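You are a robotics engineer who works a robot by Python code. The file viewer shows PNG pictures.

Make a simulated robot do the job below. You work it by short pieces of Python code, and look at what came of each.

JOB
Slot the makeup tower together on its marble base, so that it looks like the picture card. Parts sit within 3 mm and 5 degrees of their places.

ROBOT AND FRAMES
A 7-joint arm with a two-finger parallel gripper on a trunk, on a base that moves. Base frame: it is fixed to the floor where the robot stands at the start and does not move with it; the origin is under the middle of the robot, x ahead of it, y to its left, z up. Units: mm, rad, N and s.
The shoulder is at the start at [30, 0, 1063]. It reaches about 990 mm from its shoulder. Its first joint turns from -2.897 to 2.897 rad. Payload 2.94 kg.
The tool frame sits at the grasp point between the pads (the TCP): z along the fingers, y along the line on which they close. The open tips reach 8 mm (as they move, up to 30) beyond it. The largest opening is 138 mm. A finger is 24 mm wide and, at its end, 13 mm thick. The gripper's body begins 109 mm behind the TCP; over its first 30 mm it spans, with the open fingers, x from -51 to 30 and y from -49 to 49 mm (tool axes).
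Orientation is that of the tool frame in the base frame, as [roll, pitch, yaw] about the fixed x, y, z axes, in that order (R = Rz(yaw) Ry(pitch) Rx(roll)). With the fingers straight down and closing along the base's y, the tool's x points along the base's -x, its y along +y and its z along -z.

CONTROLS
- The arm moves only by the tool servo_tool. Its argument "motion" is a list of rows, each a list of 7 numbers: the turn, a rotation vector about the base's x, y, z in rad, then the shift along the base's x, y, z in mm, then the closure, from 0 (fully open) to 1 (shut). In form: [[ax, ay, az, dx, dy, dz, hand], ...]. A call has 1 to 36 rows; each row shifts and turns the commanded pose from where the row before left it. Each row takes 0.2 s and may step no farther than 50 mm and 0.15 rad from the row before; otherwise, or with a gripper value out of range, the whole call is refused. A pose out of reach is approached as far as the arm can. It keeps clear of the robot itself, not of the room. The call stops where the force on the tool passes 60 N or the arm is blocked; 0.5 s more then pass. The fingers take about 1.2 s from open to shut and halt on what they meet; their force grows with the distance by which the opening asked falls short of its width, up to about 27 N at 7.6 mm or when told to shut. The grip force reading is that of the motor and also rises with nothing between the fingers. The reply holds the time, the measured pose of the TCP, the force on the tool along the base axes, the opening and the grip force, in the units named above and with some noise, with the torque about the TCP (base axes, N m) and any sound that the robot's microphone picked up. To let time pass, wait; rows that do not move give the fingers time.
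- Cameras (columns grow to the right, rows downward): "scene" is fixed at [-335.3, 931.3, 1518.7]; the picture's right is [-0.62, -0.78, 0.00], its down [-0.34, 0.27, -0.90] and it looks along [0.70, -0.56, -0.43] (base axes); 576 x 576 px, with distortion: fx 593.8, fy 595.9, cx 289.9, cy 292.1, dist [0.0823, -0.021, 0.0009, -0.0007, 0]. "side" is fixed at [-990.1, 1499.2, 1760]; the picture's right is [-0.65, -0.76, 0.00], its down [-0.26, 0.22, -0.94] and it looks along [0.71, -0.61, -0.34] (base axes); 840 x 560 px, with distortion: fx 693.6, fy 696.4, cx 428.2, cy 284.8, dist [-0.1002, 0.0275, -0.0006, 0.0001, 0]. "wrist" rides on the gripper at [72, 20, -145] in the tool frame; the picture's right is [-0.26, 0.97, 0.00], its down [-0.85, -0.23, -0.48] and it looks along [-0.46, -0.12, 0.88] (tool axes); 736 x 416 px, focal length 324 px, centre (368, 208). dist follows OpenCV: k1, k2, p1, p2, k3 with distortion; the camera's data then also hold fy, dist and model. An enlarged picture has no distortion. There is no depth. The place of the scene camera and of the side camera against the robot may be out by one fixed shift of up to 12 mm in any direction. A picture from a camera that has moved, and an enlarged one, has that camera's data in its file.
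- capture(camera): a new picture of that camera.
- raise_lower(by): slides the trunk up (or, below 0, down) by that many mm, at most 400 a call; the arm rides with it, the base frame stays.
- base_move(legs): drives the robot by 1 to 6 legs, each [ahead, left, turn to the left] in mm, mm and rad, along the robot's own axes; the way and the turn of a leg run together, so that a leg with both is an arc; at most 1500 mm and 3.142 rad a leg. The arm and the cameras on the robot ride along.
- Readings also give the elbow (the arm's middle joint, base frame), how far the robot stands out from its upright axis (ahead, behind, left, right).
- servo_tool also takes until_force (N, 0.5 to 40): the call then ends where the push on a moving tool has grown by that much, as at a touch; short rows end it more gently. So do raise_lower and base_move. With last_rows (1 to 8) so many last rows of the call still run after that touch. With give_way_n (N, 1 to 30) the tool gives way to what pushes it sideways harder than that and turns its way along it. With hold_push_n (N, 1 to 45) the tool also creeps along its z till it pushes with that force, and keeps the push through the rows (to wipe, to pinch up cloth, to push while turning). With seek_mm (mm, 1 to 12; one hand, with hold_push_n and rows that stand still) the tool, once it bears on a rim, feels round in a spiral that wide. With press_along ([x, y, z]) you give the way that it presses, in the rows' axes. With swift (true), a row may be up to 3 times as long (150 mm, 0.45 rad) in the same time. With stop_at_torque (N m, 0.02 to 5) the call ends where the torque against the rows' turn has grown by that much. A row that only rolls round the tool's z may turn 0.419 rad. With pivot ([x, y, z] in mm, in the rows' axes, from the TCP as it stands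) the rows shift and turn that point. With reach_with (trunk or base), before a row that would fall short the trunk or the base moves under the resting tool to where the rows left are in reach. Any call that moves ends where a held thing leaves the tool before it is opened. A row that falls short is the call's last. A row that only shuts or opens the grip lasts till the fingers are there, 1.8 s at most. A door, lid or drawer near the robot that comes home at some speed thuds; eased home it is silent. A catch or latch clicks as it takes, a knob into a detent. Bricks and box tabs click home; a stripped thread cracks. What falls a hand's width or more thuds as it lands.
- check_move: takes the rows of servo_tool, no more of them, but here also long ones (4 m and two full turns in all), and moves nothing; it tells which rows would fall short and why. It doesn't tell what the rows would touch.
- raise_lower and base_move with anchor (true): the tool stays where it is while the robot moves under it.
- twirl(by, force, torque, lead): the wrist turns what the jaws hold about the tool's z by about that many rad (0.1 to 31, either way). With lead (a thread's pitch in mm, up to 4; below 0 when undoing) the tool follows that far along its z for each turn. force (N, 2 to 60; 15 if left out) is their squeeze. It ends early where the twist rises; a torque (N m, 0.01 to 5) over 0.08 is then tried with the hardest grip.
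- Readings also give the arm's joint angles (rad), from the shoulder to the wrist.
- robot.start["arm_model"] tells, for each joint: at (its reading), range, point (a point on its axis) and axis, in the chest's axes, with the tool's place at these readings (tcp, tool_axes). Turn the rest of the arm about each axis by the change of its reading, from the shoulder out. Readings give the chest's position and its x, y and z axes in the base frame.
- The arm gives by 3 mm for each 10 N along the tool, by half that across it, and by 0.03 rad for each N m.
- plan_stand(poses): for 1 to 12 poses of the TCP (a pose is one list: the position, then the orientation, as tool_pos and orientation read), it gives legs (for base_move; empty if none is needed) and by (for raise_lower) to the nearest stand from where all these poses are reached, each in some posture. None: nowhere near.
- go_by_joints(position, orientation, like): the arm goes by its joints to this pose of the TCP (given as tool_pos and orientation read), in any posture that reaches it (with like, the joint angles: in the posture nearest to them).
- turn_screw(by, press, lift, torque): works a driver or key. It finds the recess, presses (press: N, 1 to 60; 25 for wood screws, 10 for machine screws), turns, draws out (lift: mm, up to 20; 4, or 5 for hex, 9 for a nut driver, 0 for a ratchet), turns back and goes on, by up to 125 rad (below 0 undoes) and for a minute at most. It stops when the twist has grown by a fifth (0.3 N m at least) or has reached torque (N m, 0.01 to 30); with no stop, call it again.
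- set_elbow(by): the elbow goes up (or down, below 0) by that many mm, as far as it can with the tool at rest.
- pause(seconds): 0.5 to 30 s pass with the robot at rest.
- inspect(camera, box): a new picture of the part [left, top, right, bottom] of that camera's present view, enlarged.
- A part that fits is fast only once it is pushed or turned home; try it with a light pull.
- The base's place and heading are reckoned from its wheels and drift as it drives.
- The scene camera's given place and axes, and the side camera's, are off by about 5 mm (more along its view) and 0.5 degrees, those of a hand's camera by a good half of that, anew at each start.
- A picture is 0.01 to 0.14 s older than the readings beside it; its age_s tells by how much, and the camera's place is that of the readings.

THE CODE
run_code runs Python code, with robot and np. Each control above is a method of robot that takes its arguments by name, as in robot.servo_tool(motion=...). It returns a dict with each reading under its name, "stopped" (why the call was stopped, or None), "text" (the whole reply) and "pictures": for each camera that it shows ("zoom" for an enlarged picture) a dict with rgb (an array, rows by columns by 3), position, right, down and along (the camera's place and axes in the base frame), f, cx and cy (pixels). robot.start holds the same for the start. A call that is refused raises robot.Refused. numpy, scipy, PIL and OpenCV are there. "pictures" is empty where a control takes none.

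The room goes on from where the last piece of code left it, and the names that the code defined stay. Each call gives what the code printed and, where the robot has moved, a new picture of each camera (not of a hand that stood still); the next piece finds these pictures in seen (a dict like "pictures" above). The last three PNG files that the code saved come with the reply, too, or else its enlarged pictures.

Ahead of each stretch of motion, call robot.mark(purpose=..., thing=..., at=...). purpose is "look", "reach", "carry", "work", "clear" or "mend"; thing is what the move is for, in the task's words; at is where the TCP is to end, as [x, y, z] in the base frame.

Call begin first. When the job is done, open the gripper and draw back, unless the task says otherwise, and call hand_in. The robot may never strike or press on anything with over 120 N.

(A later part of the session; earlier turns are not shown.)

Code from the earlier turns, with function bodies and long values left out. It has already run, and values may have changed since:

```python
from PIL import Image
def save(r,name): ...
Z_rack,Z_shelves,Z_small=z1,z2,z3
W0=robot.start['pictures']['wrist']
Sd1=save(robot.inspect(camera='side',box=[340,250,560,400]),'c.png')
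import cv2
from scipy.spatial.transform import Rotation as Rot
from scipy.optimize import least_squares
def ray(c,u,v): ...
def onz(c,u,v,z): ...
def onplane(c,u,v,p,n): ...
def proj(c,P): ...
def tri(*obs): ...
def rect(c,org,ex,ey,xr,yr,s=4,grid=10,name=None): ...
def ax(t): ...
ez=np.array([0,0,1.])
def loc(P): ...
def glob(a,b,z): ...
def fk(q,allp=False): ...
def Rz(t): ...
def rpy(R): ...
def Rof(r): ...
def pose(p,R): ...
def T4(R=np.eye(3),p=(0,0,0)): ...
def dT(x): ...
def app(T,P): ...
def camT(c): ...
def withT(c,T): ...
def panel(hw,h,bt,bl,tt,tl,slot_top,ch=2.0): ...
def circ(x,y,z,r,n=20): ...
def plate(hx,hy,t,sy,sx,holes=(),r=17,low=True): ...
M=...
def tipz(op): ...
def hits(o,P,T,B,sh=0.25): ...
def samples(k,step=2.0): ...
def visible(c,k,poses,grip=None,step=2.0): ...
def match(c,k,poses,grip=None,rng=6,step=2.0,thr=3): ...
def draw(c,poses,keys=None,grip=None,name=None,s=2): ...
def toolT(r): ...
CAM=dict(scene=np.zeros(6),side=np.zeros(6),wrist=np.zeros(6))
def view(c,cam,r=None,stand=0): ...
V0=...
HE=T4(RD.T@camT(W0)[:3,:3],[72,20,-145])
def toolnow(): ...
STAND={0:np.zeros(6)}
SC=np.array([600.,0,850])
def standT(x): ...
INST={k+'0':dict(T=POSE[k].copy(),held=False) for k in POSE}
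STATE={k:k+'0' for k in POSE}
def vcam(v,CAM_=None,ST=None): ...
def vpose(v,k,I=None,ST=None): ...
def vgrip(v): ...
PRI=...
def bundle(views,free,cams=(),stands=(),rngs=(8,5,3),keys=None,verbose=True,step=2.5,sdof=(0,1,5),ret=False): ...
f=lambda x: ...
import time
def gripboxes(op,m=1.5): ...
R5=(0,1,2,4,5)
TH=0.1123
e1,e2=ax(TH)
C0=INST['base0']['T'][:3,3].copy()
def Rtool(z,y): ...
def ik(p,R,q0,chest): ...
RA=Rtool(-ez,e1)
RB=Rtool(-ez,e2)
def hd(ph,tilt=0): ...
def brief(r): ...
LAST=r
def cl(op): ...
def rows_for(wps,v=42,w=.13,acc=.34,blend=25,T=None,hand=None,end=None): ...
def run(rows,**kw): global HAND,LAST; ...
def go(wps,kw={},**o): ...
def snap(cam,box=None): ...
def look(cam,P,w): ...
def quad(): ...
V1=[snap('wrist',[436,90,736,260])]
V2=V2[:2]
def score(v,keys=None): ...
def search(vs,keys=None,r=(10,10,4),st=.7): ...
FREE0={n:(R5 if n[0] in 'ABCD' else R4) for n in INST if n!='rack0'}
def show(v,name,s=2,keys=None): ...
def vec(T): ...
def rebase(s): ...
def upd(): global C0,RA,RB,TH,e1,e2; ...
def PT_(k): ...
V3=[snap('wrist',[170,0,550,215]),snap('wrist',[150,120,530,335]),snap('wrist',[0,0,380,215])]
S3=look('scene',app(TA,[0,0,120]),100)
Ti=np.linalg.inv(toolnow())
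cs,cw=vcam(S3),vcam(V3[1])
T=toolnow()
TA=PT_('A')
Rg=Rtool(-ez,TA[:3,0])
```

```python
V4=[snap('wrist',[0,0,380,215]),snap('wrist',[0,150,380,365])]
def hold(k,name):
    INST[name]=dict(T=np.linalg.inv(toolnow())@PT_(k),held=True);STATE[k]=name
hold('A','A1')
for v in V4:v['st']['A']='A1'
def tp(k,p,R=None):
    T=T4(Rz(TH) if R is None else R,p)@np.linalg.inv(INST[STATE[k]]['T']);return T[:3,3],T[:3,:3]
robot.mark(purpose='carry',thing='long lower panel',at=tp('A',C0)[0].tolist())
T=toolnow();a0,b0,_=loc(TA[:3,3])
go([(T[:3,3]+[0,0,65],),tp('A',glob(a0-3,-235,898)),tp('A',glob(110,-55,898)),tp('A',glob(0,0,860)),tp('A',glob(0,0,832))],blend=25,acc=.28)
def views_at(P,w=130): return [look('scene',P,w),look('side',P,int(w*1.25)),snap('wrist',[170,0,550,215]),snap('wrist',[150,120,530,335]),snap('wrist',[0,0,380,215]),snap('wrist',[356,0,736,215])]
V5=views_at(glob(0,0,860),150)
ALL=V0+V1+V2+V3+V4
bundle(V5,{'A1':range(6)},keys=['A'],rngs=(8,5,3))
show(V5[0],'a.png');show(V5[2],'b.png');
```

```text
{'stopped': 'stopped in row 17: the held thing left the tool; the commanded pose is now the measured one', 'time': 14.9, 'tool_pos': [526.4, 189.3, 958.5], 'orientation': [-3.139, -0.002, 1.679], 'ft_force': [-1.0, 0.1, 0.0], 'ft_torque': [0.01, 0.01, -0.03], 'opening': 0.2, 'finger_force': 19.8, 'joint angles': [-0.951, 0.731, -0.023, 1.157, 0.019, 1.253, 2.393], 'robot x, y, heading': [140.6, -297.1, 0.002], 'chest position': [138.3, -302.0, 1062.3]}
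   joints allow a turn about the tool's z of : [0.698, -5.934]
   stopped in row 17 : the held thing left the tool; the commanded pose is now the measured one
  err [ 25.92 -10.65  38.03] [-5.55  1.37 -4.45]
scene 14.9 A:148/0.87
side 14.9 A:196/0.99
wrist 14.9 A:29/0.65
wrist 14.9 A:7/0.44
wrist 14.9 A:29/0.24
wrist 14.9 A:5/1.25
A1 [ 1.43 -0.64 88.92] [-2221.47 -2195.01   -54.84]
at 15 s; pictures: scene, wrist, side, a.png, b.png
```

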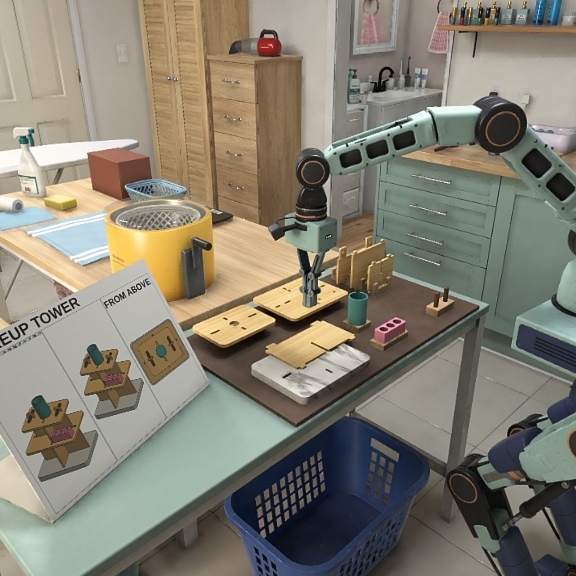

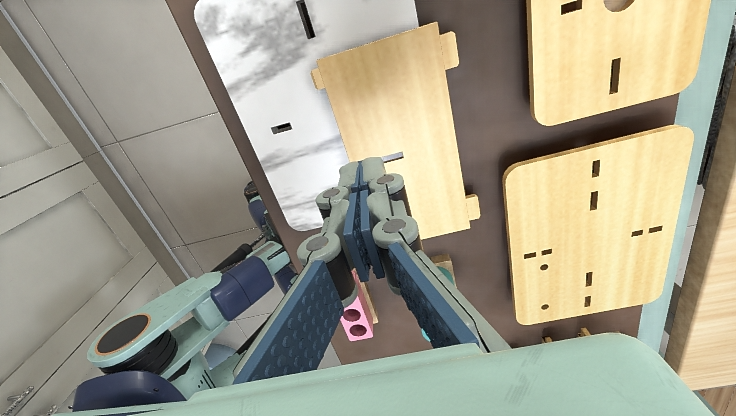

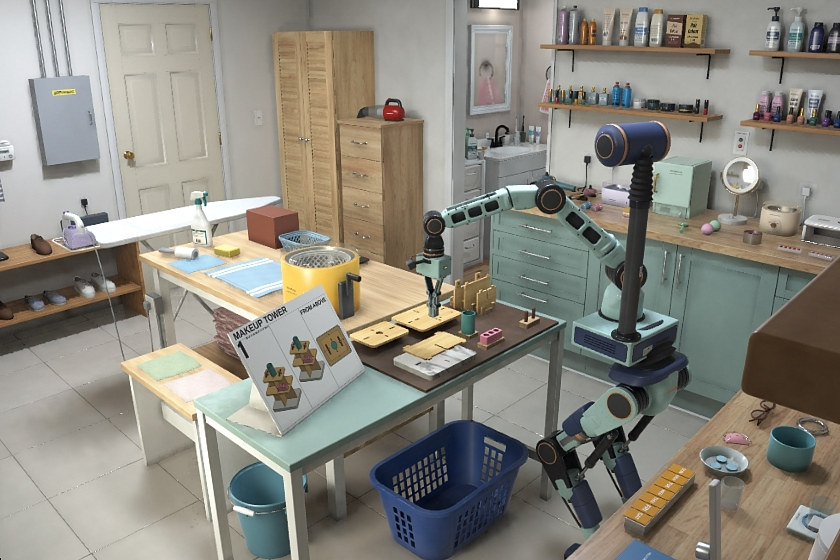

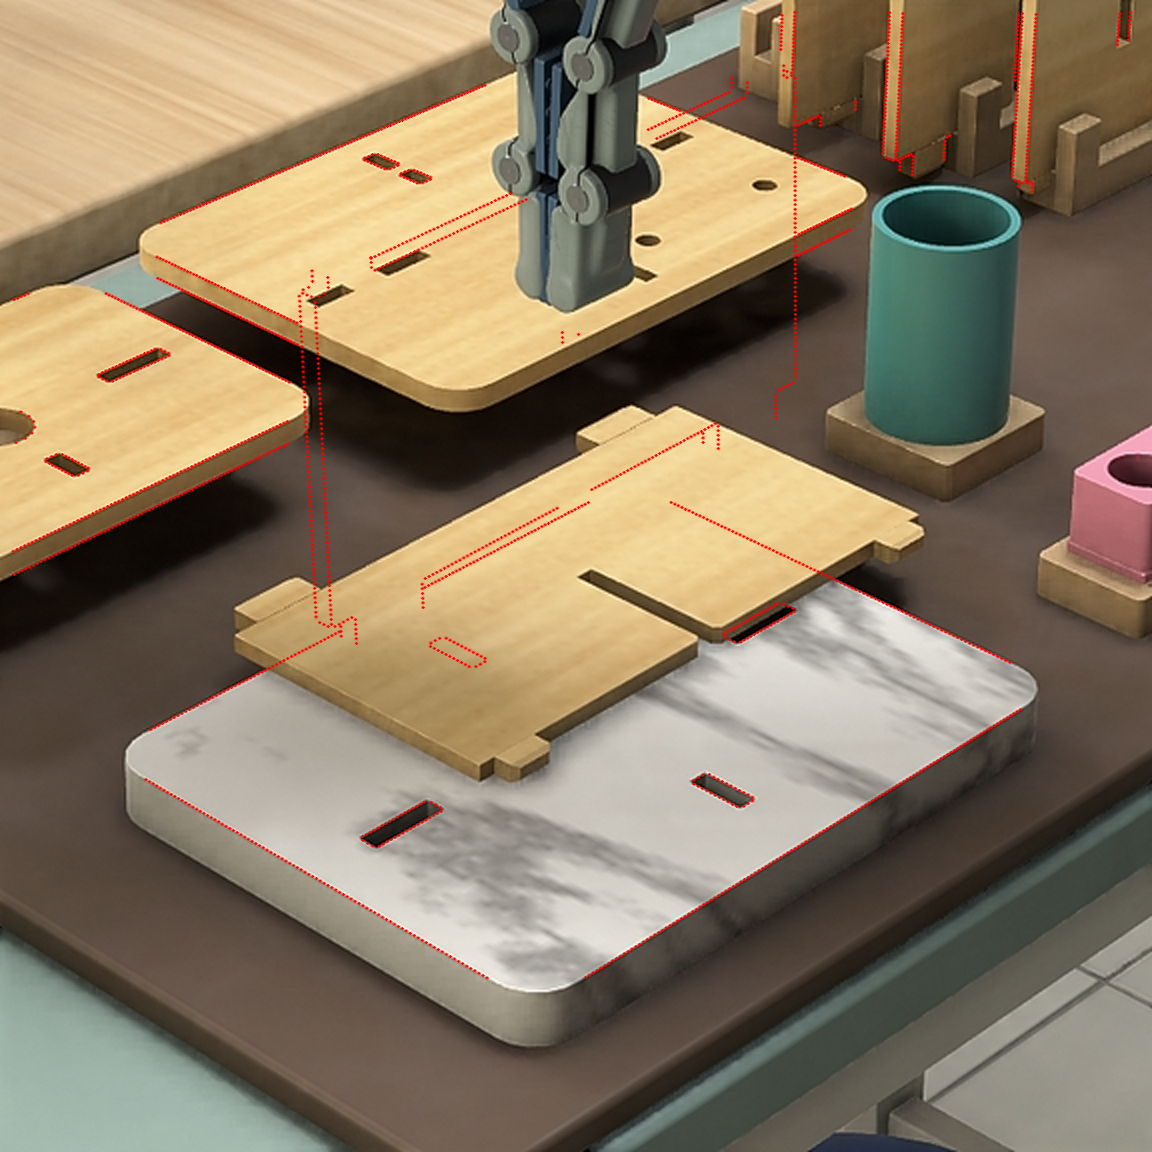

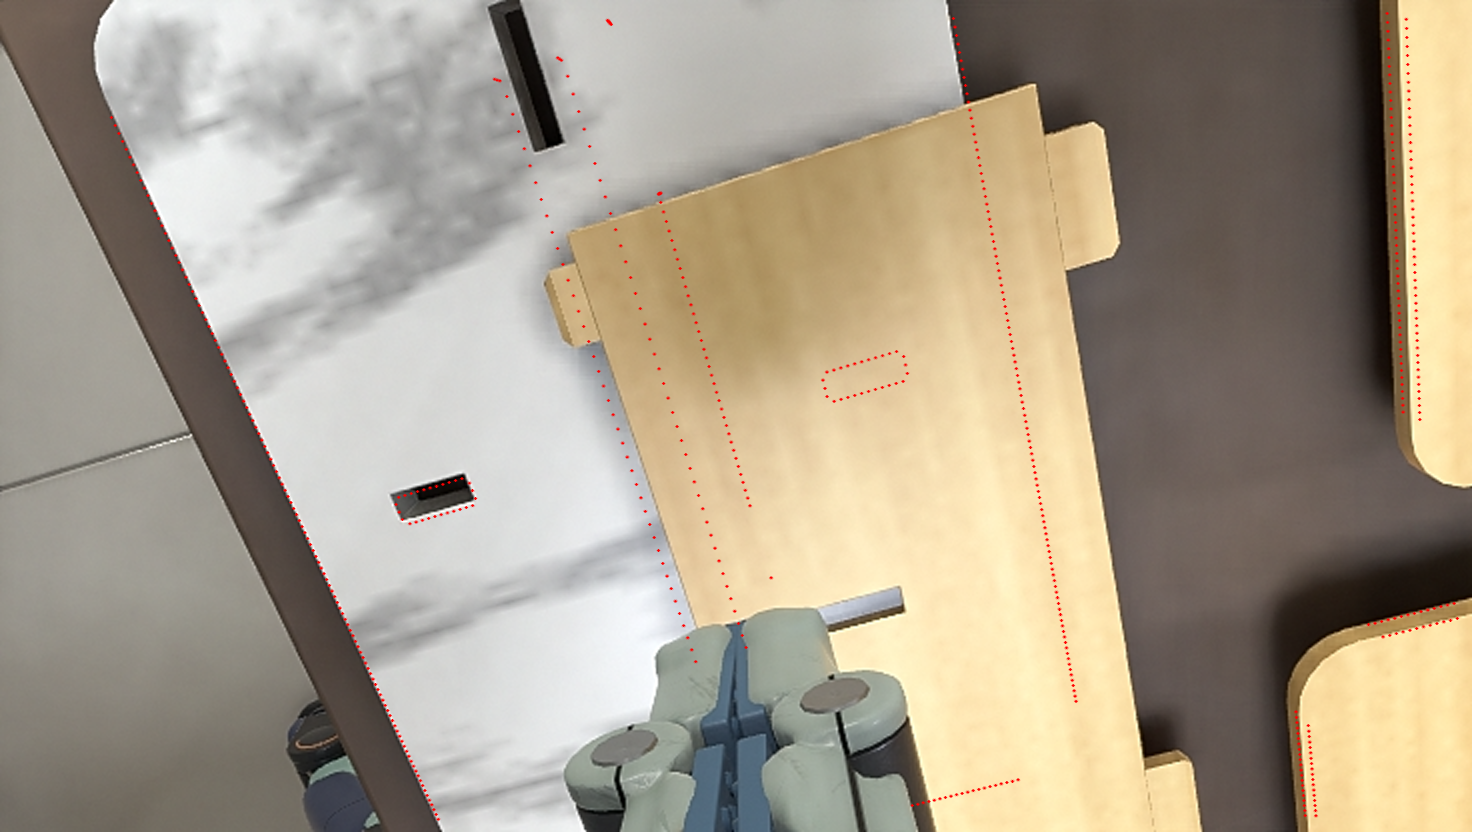

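```python
print(LAST['text'])
cw=vcam(V5[2]);cs=vcam(V5[0])
c1=onz(cs,235/2,634/2,816);c2=onz(cs,481/2,765/2,816);c3=onz(cs,918/2,513/2,816);c4=onz(cs,676/2,405/2,816)
print([loc(c) for c in(c1,c2,c3,c4)])
yA=(c1-c4+c2-c3);yA/=np.linalg.norm(yA);xA=ez;zA=np.cross(xA,yA)
INST['A2']=dict(T=T4(np.stack([xA,yA,zA],1),(c1+c4)/2-[0,0,3]),held=False);STATE['A']='A2'
V5=V5+[snap('wrist',[356,150,736,365])]
for v in V5:v['st']['A']='A2'
INST['A1']['T']=np.linalg.inv(V4[0]['tool'])@INST['A0']['T']
ALL=V0+V1+V2+V3+V4+V5
bundle(ALL,{**FREE0,'A1':range(6),'A2':range(6)},cams=('scene','side','wrist'),stands=(0,),rngs=(7,5,3,2.5));upd()
print(PT_('A'))
show(V5[0],'a.png');show(V5[2],'b.png');show(V4[1],'c.png');
```

```text
time: 14.9
tool_pos: [526.4, 189.3, 958.5]
orientation: [-3.139, -0.002, 1.679]
ft_force: [-1.0, 0.1, 0.0]
ft_torque: [0.01, 0.01, -0.03]
opening: 0.2
finger_force: 19.8
joint angles: [-0.951, 0.731, -0.023, 1.157, 0.019, 1.253, 2.393]
elbow: [321.4, -84.6, 1308.0]
joints allow a turn about the tool's z of: [0.698, -5.934]
trunk travel left (down, up): [-283.0, 171.0]
robot x, y, heading: [140.6, -297.1, 0.002]
stands out: [440.0, 283.0, 590.0, 283.0]
chest position: [138.3, -302.0, 1062.3]
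chest axes: [[1.0, 0.0015, 0.0001], [-0.0015, 1.0, 0.0], [-0.0001, 0.0, 1.0]]
stopped in row 17: the held thing left the tool; the commanded pose is now the measured one
[array([ 98.88,  45.68, 816.  ]), array([ -1.2 ,  44.94, 816.  ]), array([   1.55, -150.75,  816.  ]), array([ 100.87, -149.93,  816.  ])]
scene 0.0 A:231/0.14 B:216/0.25 C:177/0.29 D:168/0.24 mid:243/0.10
scene 0.0 A:89/0.20 D:104/0.23 base:87/0.15 mid:496/0.09 top:103/0.06
scene 0.0 base:46/0.35 mid:129/0.06 top:363/0.07
scene 0.0 base:340/0.08 mid:257/0.06 top:127/0.07
side 0.0 A:223/0.08 B:194/0.14 C:177/0.16 D:148/0.18 base:340/0.11 mid:496/0.08 top:363/0.07
side 0.0 A:224/0.15 B:196/0.26 C:177/0.33 D:149/0.32 base:32/0.04 mid:451/0.10 top:33/0.10
wrist 0.0 B:75/1.26 C:172/0.31 mid:1/0.66
wrist 0.0 base:170/0.11
wrist 3.3 A:31/0.13 B:42/0.35 C:149/0.40 D:26/0.16
wrist 6.5 B:218/0.44 C:189/0.65 D:114/0.38
wrist 6.5 A:236/0.40 D:245/0.41
wrist 8.3 A:145/0.25 B:174/0.33 C:61/0.37 D:135/0.82
wrist 8.3 A:145/0.39 B:109/0.41 C:115/0.55 D:51/0.25
wrist 8.3 A:129/0.24 B:177/0.36 C:99/0.39 D:135/0.77
wrist 10.5 A:68/0.13 B:113/0.64 C:31/1.27 D:126/1.02
wrist 10.5 A:8/0.10 B:123/1.33 C:90/1.05 D:54/1.21
scene 14.9 A:296/0.25 B:73/0.19 C:72/0.13 D:47/0.20 base:227/0.08 mid:431/0.08 top:175/0.06
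side 14.9 A:294/0.17 B:183/0.19 C:177/0.19 D:133/0.21 base:227/0.06 mid:449/0.07 top:363/0.08
wrist 14.9 A:147/0.25 base:114/0.18 mid:42/0.06 top:62/0.11
wrist 14.9 A:75/0.26 base:60/0.09 mid:110/0.11
wrist 14.9 A:50/0.27 base:108/0.19
wrist 14.9 A:103/0.28 base:6/0.48 mid:187/0.20 top:153/0.13
wrist 14.9 A:52/0.27 mid:288/0.23
scene [-0.59  2.18 -5.9 ] [-1.62 -1.44  0.36]
side [ 1.2  -0.7  -5.79] [ 2.51 -3.21 -0.71]
wrist [ 0.91  2.31 -1.48] [-0.91  1.2  -2.15]
stand 0 [-3.75  0.2   0.  ] [0.   0.   0.68]
A0 [ 817.18 -186.11  809.51] [  0.08  -1.18 114.74] [ 267.96 -423.01  809.51]
B0 [ 727.84 -196.24  809.61] [  0.15  -2.66 114.5 ] [ 178.05 -422.79  809.61]
C0 [ 683.43 -201.76  809.61] [  0.36  -6.21 111.93] [ 133.31 -423.16  809.61]
D0 [ 772.32 -191.16  809.68] [  0.09  -1.62 113.07] [ 222.83 -422.87  809.68]
base0 [500.28 205.16 811.48] [  0.    0.  114.4] [ -1.82   2.12 811.48]
mid0 [734.76  41.23 832.09] [  0.    0.  114.6] [ 212.25 -187.7   832.09]
top0 [719.84 260.55 831.83] [  0.    0.  114.6] [222.66  31.88 831.83]
A1 [  2.13  -0.81 100.71] [2216.04 2207.36  -11.78] 
A2 [604.53 166.   814.99] [   88.36 -1567.43    99.79] [ 97.23 -48.77 814.99]
[[  0.    -0.12  -0.99 604.53]
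 [  0.01   0.99  -0.12 166.  ]
 [  1.    -0.01   0.   814.99]
 [  0.     0.     0.     1.  ]]
at 15 s; pictures: a.png, b.png, c.png
```

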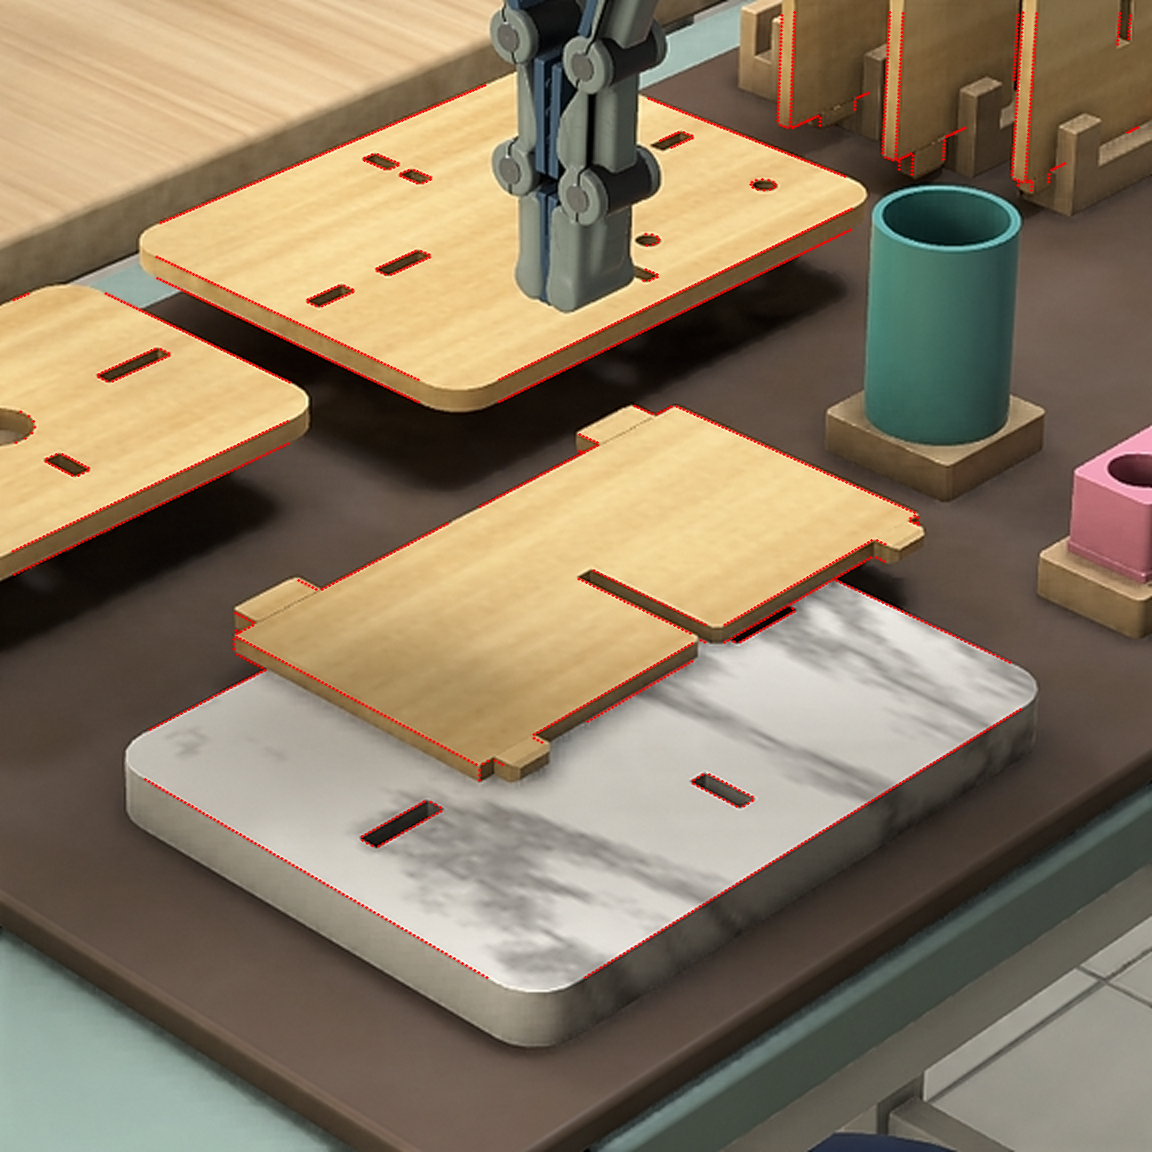

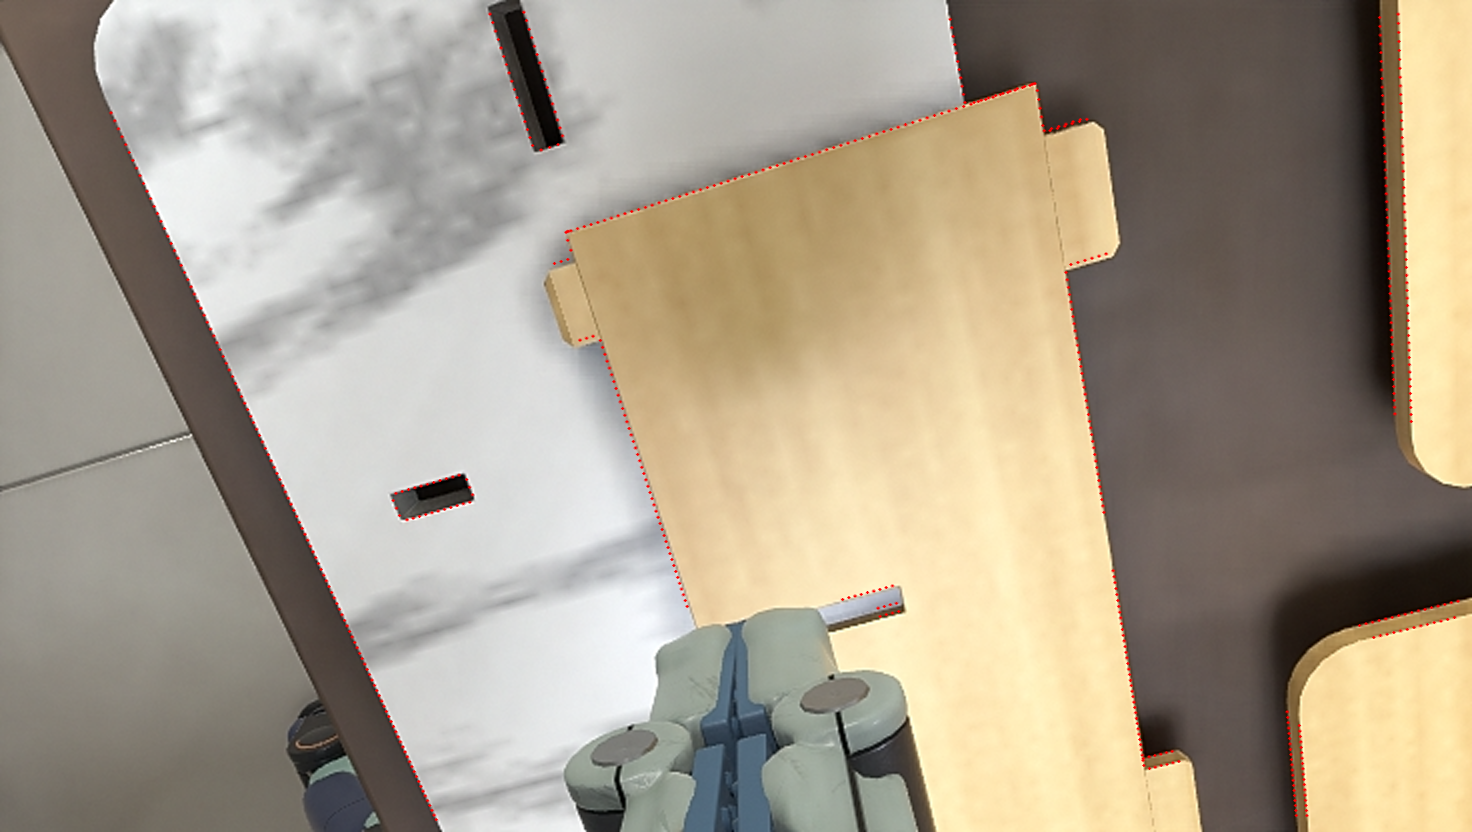

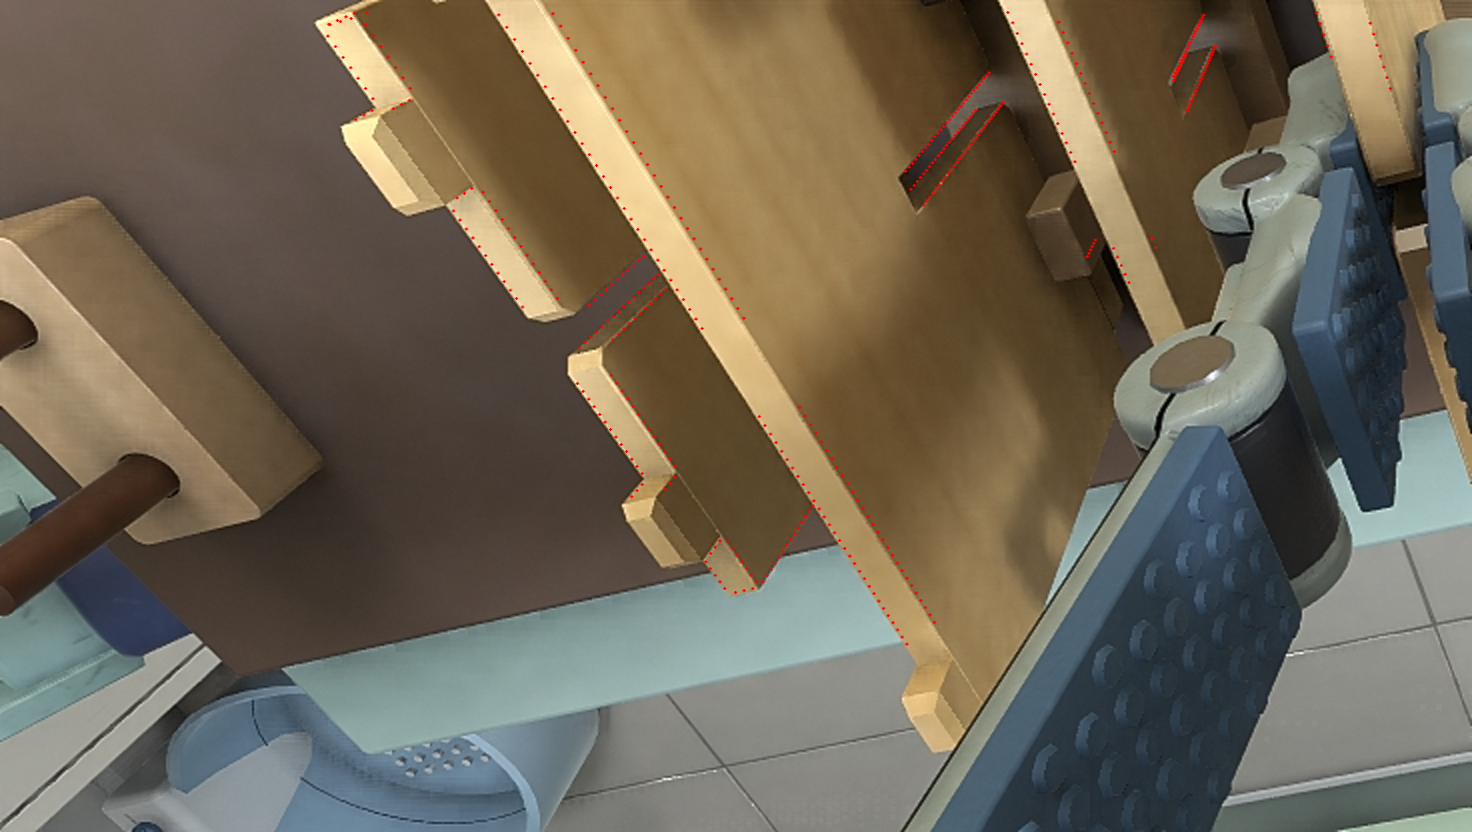

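```python
SPRI=np.array([1.5,1.5,1.5,.003,.003,.003])
def bundle(views,free={},cams=(),stands=(),rngs=(8,5,3),keys=None,verbose=True,step=2.5,edges=False,ipri=.03):
    for rng in rngs:
        obs=[]
        for v in views:
            c=vcam(v);ps={k:vpose(v,k) for k in v['st']}
            for k in v['st']:
                if (keys and k not in keys) or len(M[k]['E'])==0:continue
                m=match(c,k,ps,vgrip(v),rng,step)
                if m is not None and len(m[0]):obs.append((v,k,m))
        idx=[('i',n,d) for n,ds in free.items() for d in ds]+[('c',n,d) for n in cams for d in range(6)]+[('s',n,d) for n in stands for d in range(6)]
        sc=np.array([1 if d<3 else .003 for _,_,d in idx])
        def unpack(x):
            x=x*sc;di={n:np.zeros(6) for n in free};C={n:CAM[n].copy() for n in CAM};ST={n:STAND[n].copy() for n in STAND}
            for (t,n,d),val in zip(idx,x):{'i':di,'c':C,'s':ST}[t][n][d]+=val
            I=dict(INST)
            for n in free:I[n]=dict(INST[n],T=INST[n]['T']@dT(di[n]))
            return I,C,ST
        def res(x,split=False):
            I,C,ST=unpack(x);out=[];cc={}
            for v,k,(P,uv,n) in obs:
                if id(v) not in cc:cc[id(v)]=vcam(v,C,ST)
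                out.append(((proj(cc[id(v)],app(vpose(v,k,I,ST),P))-uv)*n).sum(1))
            if split:return out
            e=np.concatenate(out);s0=max(.5,rng/4);e=np.sign(e)*s0*np.sqrt(np.log1p((e/s0)**2))
            return np.concatenate([e]+[C[n]/PRI[n] for n in cams]+[ST[n]/SPRI*(.25 if n==0 else 1) for n in stands]+[x*ipri])
        sol=least_squares(res,np.zeros(len(idx)),max_nfev=20)
        rr=res(sol.x,True);I,C,ST=unpack(sol.x);INST.update(I);CAM.update(C);STAND.update(ST)
    if verbose:
        for v in views:print(v['cam'],round(v['t'],1),' '.join(f"{k}:{len(e)}/{np.median(abs(e)):.2f}" for (vv,k,m),e in zip(obs,rr) if vv is v))
        for n in cams:print(n,CAM[n][:3],CAM[n][3:]*1000)
        for n in stands:print('stand',n,STAND[n][:3],STAND[n][3:]*1000)
        for n in free:
            T=INST[n]['T'];print(n,T[:3,3],Rot.from_matrix(T[:3,:3]).as_rotvec()*1000, '' if INST[n]['held'] else loc(T[:3,3]))
    return sum(np.log1p((e/.4)**2).sum() for e in rr)/sum(map(len,rr))
for i,Vs in enumerate((V1,V2,V3,V4,V5)):
    STAND[i+1]=np.zeros(6)
    for v in Vs:v['stand']=i+1
CUR=5
for v in V4:v['st']['A']='A0'
M['A']=panel(98,100,(62,88),12,(76,92),7.5,True)
t=time.time()
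FREE={**FREE0,'A2':range(6)}
print(bundle(ALL,FREE,cams=('scene','side','wrist'),stands=range(6),rngs=(5,3),verbose=False),time.time()-t)
spec=dict(B=[71,100,(43,61),12,(55,67),7.5,False],C=[53,75,(39,49),7.5,(27,41),7.5,True],D=[77,75,(40,60),7.5,(45,71),30,False])
Vr=[V0[0],V0[5],V0[6]]+V2+V3+V4
for k,sp in spec.items():
    for j,ds in((0,(-.5,0,.5,1,1.5)),(1,(-1,0,1))):
        out=[];T0_=INST[k+'0']['T'].copy()
        for d in ds:
            s2=list(sp);s2[j]+=d;M[k]=panel(*s2);INST[k+'0']['T']=T0_.copy()
            out.append(bundle(Vr,{k+'0':R5},keys=[k],rngs=(3,),verbose=False))
        sp[j]+=ds[int(np.argmin(out))];print(k,j,np.array(out),sp[j]);M[k]=panel(*sp);INST[k+'0']['T']=T0_
```

```text
0.3892913071461368 13.454314231872559
B 0 [0.9  0.63 0.73 0.69 0.89] 71
B 1 [0.66 0.63 0.7 ] 100
C 0 [1.12 0.84 0.66 0.85 1.21] 53.5
C 1 [0.65 0.66 0.77] 74
D 0 [1.17 0.9  0.71 0.72 0.86] 77.5
D 1 [0.71 0.71 0.75] 74
at 15 s; pictures: none, as the robot has not moved
```

```python
bundle(ALL,FREE,cams=('scene','side','wrist'),stands=range(6),rngs=(3,2.5));upd()
def truetool(): return standT(STAND[CUR])@toolnow()
S3['stand']=3
Ti=np.linalg.inv(vgrip(V3[1])[0]);cs,cw=vcam(S3),vcam(V3[1])
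for a,b in(((478,419),(1039,187)),((479,263),(1112,351)),((657,473),(584,302)),((667,315),(498,493))):
    P,e=tri((cs,a[0]/2+.25,a[1]/2+.25),(cw,b[0]/2+.25,b[1]/2+.25));print(app(Ti,P),e)
S5=look('scene',truetool()[:3,3]+[0,0,20],96);Image.fromarray(cv2.resize(S5['c']['rgb'],None,fx=2,fy=2,interpolation=cv2.INTER_CUBIC)).save('a.png')
W5=snap('wrist',[250,140,480,270]);Image.fromarray(cv2.resize(W5['c']['rgb'],None,fx=2,fy=2,interpolation=cv2.INTER_CUBIC)).save('b.png')
rect(vcam(V5[0]),glob(0,0,C0[2]-18),-e2,e1,(-130,130),(-140,-60),s=5,name='t0.png')
rect(vcam(V5[4]),glob(0,0,C0[2]-18),-e2,e1,(-130,130),(-140,-60),s=5,name='t1.png')
Image.fromarray(np.vstack([np.array(Image.open(f't{i}.png')) for i in (0,1)])).save('c.png')
for n in 'abc': Image.open(n+'.png').copy().save(n+'2.png')
```

```text
scene 0.0 A:232/0.14 B:215/0.16 C:175/0.13 D:167/0.20 mid:243/0.05
scene 0.0 A:87/0.20 D:102/0.22 base:87/0.09 mid:496/0.06 top:103/0.08
scene 0.0 base:46/0.15 mid:129/0.06 top:363/0.06
scene 0.0 base:340/0.06 mid:257/0.08 top:127/0.10
side 0.0 A:226/0.08 B:195/0.15 C:177/0.12 D:147/0.13 base:340/0.09 mid:496/0.09 top:363/0.06
side 0.0 A:226/0.10 B:196/0.18 C:177/0.18 D:147/0.27 base:32/0.21 mid:451/0.08 top:33/0.09
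wrist 0.0 B:97/0.70 C:184/0.20 D:1/0.41 mid:17/0.23
wrist 0.0 base:170/0.36
wrist 3.3 A:28/0.07 B:43/0.09 C:151/0.13 D:19/0.23
wrist 6.5 B:219/0.30 C:190/0.26 D:114/0.20
wrist 6.5 A:234/0.28 D:244/0.20
wrist 8.3 A:137/0.50 B:174/0.20 C:59/0.26 D:134/0.29
wrist 8.3 A:123/0.30 B:107/0.20 C:114/0.23 D:51/0.51
wrist 8.3 A:129/0.36 B:177/0.21 C:99/0.37 D:134/0.23
wrist 10.5 A:66/0.36 B:112/0.31 C:31/0.49 D:126/0.35
wrist 10.5 A:9/0.86 B:121/0.26 C:90/0.20 D:56/0.42
scene 14.9 A:259/0.08 B:72/0.15 C:72/0.09 D:47/0.24 base:227/0.08 mid:431/0.05 top:174/0.06
side 14.9 A:256/0.06 B:183/0.17 C:178/0.19 D:132/0.14 base:227/0.06 mid:455/0.07 top:363/0.09
wrist 14.9 A:148/0.16 base:115/0.05 mid:42/0.05 top:62/0.11
wrist 14.9 A:79/0.14 base:60/0.04 mid:127/0.08
wrist 14.9 A:51/0.23 base:109/0.05
wrist 14.9 A:103/0.12 base:6/0.09 mid:187/0.05 top:153/0.08
wrist 14.9 A:58/0.09 mid:322/0.08
scene [-0.02  2.19 -4.38] [-2.65 -1.9   0.6 ]
side [ 1.79 -0.82 -4.76] [ 1.7  -3.51 -0.53]
wrist [1.68 0.74 0.61] [-1.79 -0.09 -0.58]
stand 0 [-1.77  0.59 -2.21] [5.07 1.38 6.88]
stand 1 [ 0.32  0.27 -0.16] [-0.31 -0.03 -3.57]
stand 2 [-0.41  0.53 -0.75] [ 0.61 -1.64 -0.57]
stand 3 [-0.75  0.   -0.09] [-0.68  0.99 -0.84]
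stand 4 [-0.23 -0.1   0.65] [0.76 1.37 0.77]
stand 5 [ 1.34 -0.79  0.47] [ 0.32 -0.32  2.66]
A0 [ 816.93 -186.29  807.6 ] [  0.07  -1.16 115.24] [ 269.9  -425.04  807.6 ]
B0 [ 727.85 -196.01  807.47] [  0.12  -1.98 112.8 ] [ 180.28 -424.53  807.47]
C0 [ 683.05 -201.42  808.46] [  0.03  -0.43 113.7 ] [ 135.16 -424.79  808.46]
D0 [ 772.25 -191.31  808.49] [ -0.     0.02 113.5 ] [ 224.94 -424.93  808.49]
base0 [501.5  204.17 809.02] [  0.     0.   114.49] [  1.1   -1.13 809.02]
mid0 [736.51  39.99 829.22] [  0.     0.   113.96] [ 215.84 -191.06  829.22]
top0 [721.44 259.57 829.2 ] [  0.     0.   114.45] [225.93  28.8  829.2 ]
A2 [606.16 164.4  812.08] [   95.98 -1567.85    96.78] [100.54 -52.58 812.08]
[12.02 29.07 -7.32] [0.12 0.12]
[ 12.03  30.17 -47.27] [0.06 0.06]
[ 11.73 -27.77  -7.31] [0.17 0.17]
[ 11.8 -28.7 -47.4] [0.31 0.31]
at 15 s; pictures: a2.png, b2.png, c2.png
```

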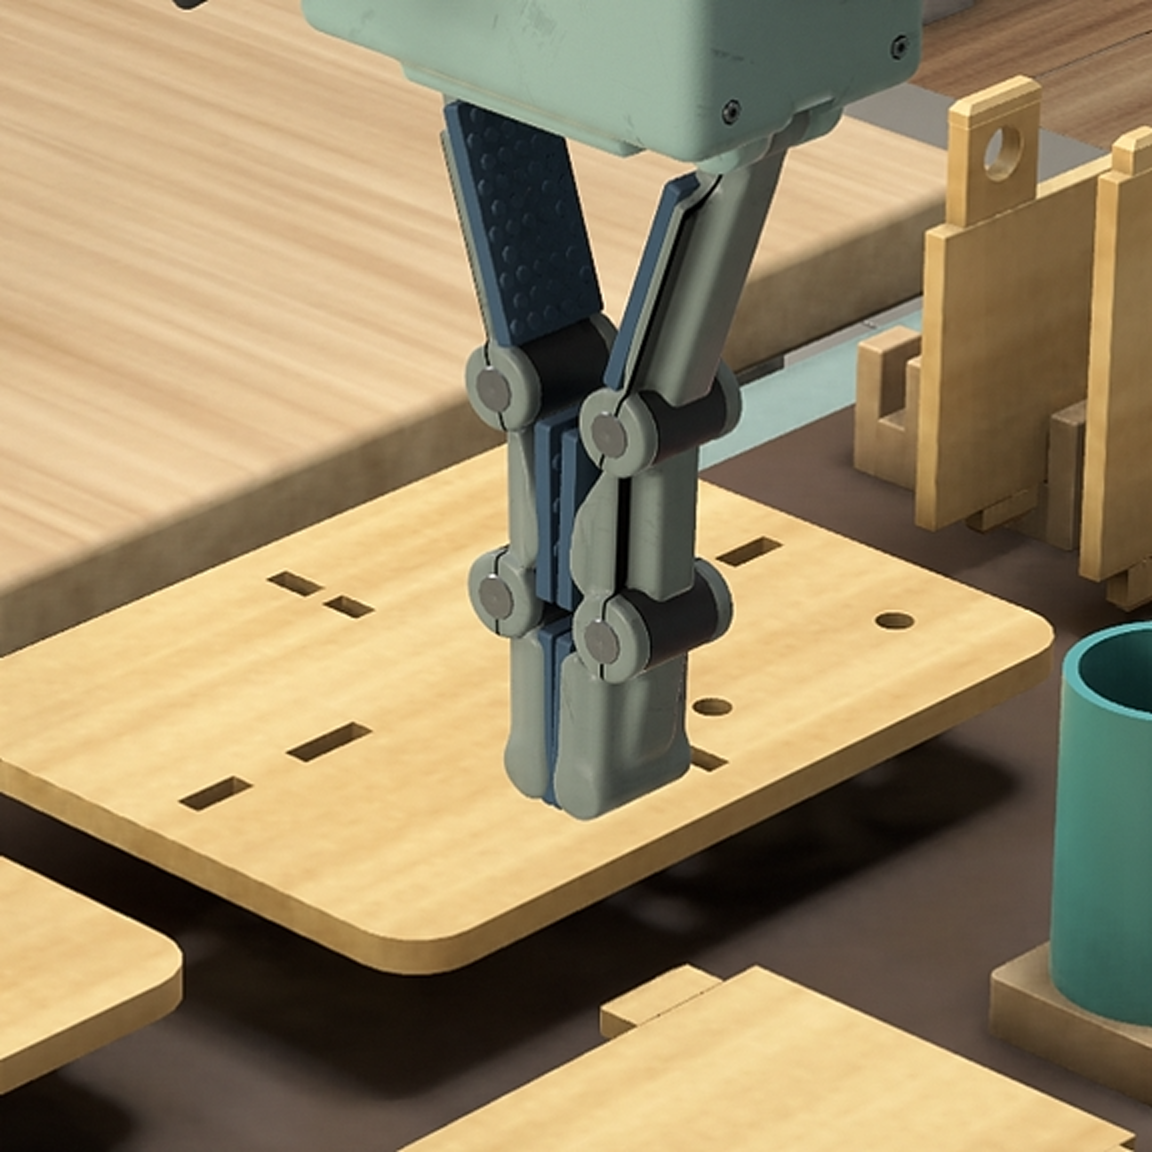

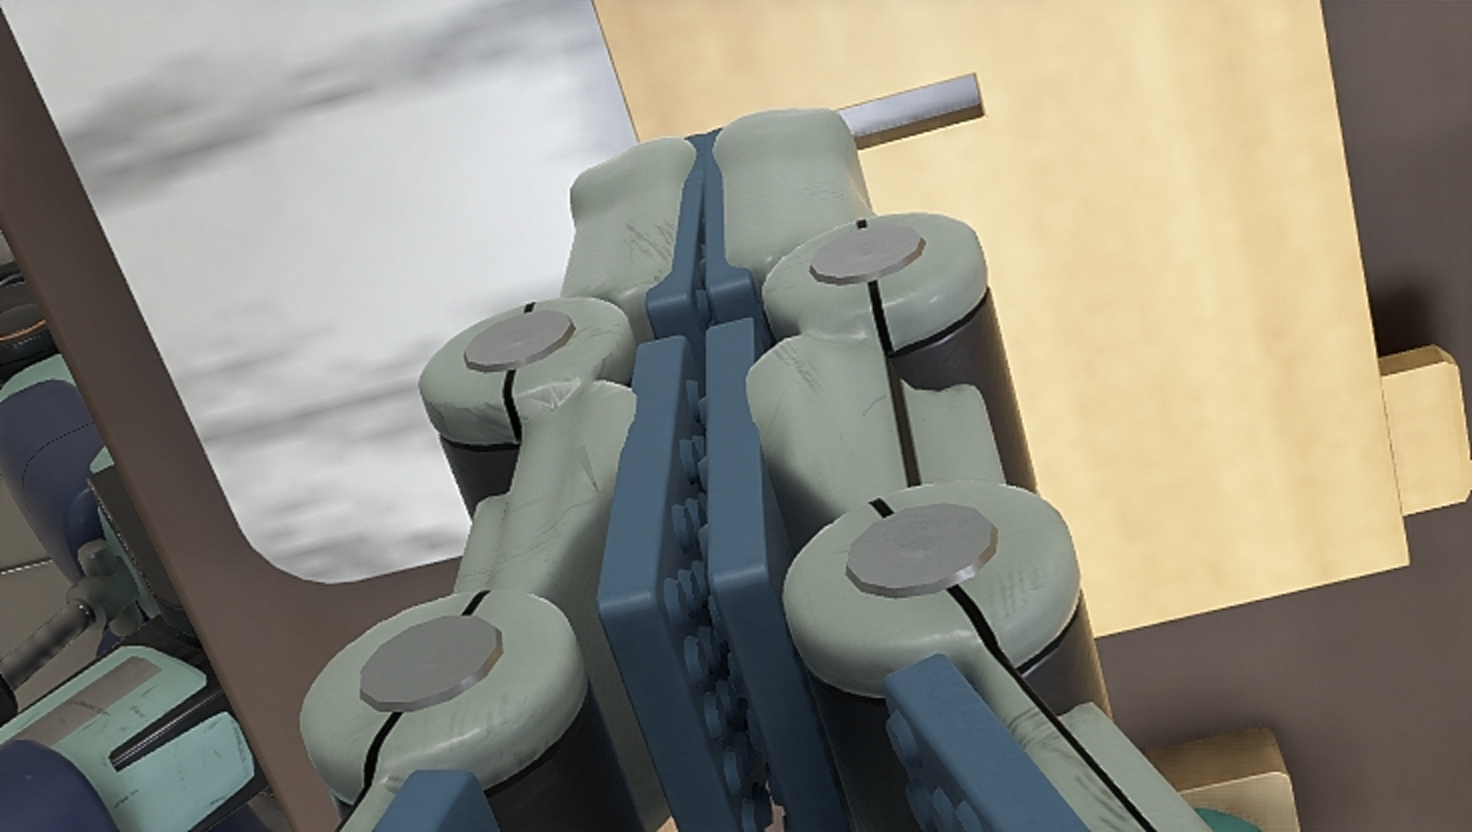

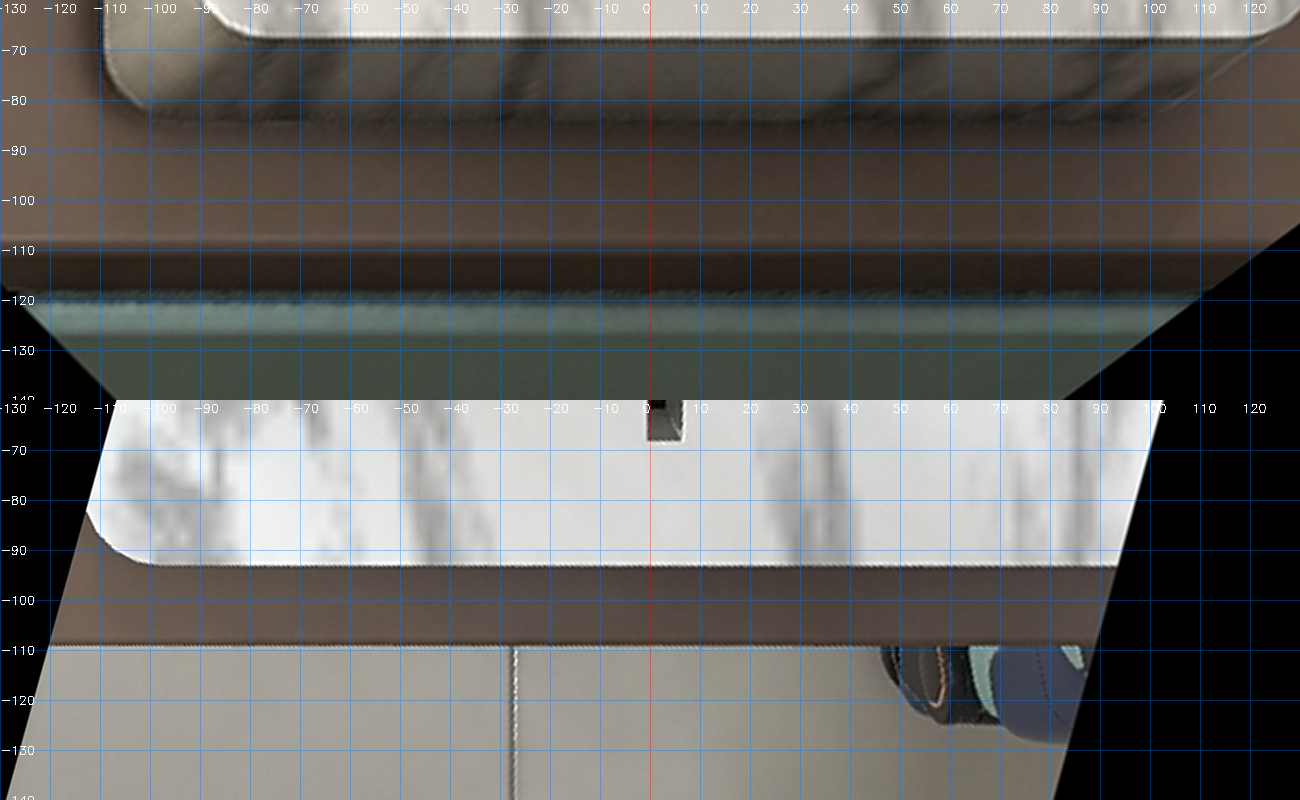

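```python
def toolcam(c): return withT(c,HE@dT(CAM['wrist']))
data=[(137.9,W0,[(569,153),(655,201),(172,249),(104,324)],1),(68.5,W0,[(463,158),(497,198),(261,208),(228,260)],1),(29.2,V3[1]['c'],[(1039,187),(1112,351),(584,302),(498,493)],2),(0.2,W5['c'],[(867,252),(922,546),(518,338),(430,660)],2)]
for op,c,pts,s in data:
    print(op,[onplane(toolcam(c),(u+.5)/s,(v+.5)/s,[11.9,0,0],[1,0,0])[1:].round(1).tolist() for u,v in pts],round(tipz(op),1))
Ti=np.linalg.inv(truetool());cs,cw=vcam(S5),vcam(W5)
for a,b in(((497,598),(867,252)),((493,385),(922,546)),((601,641),(518,338)),((609,430),(430,660))):
    P,e=tri((cs,a[0]/2+.25,a[1]/2+.25),(cw,b[0]/2+.25,b[1]/2+.25));print(app(Ti,P),e)
T=truetool()
rect(cs,app(T,[11,0,0]),-T[:3,1],-T[:3,2],(-40,40),(-40,70),s=9,grid=5,name='a.png')
Rh=Rtool(e1,ez)
wps=[(glob(50,-33,835),RA),(glob(-75,15,835),RA),(glob(-85,15,880),Rtool(hd(0,1.3),e1)),(glob(-170,19,860),Rtool(hd(0,.3),ez)),(glob(-170,19,816),Rh),(glob(-120,19,816),Rh),(glob(-80,19,870),Rtool(hd(0,.3),ez)),(glob(0,19,930),RA)]
rows=rows_for(wps,v=90,w=.2);print(len(rows),robot.check_move(motion=rows)['text'])
```

```text
137.9 [[84.0, -27.9], [85.3, -67.7], [-83.7, -28.4], [-84.0, -69.9]] 8.1
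68.5 [[49.3, -8.2], [50.4, -48.0], [-47.7, -8.0], [-48.5, -48.1]] 28.8
29.2 [[29.2, -6.8], [30.2, -47.0], [-27.6, -7.4], [-28.6, -47.1]] 29.6
0.2 [[13.7, -10.0], [14.7, -50.0], [-12.3, -9.9], [-13.2, -50.1]] 25.9
[11.73 13.57 -9.87] [0.13 0.13]
[ 12.22  14.67 -50.93] [0.26 0.26]
[ 12.04 -12.21 -10.35] [0.06 0.06]
[ 12.06 -13.05 -50.96] [0.34 0.34]
22 would fall short: row 8, 9, 10, 11, 12, 13, 14, 15, 16, 17 (row 8: the arm would meet the robot's body; short by 18.0 mm and 0.209 rad; another posture of the arm reaches the last pose; with reach_with the robot looks for a place from which the rows are in reach)
at 15 s; pictures: scene, wrist, side, a.png
```

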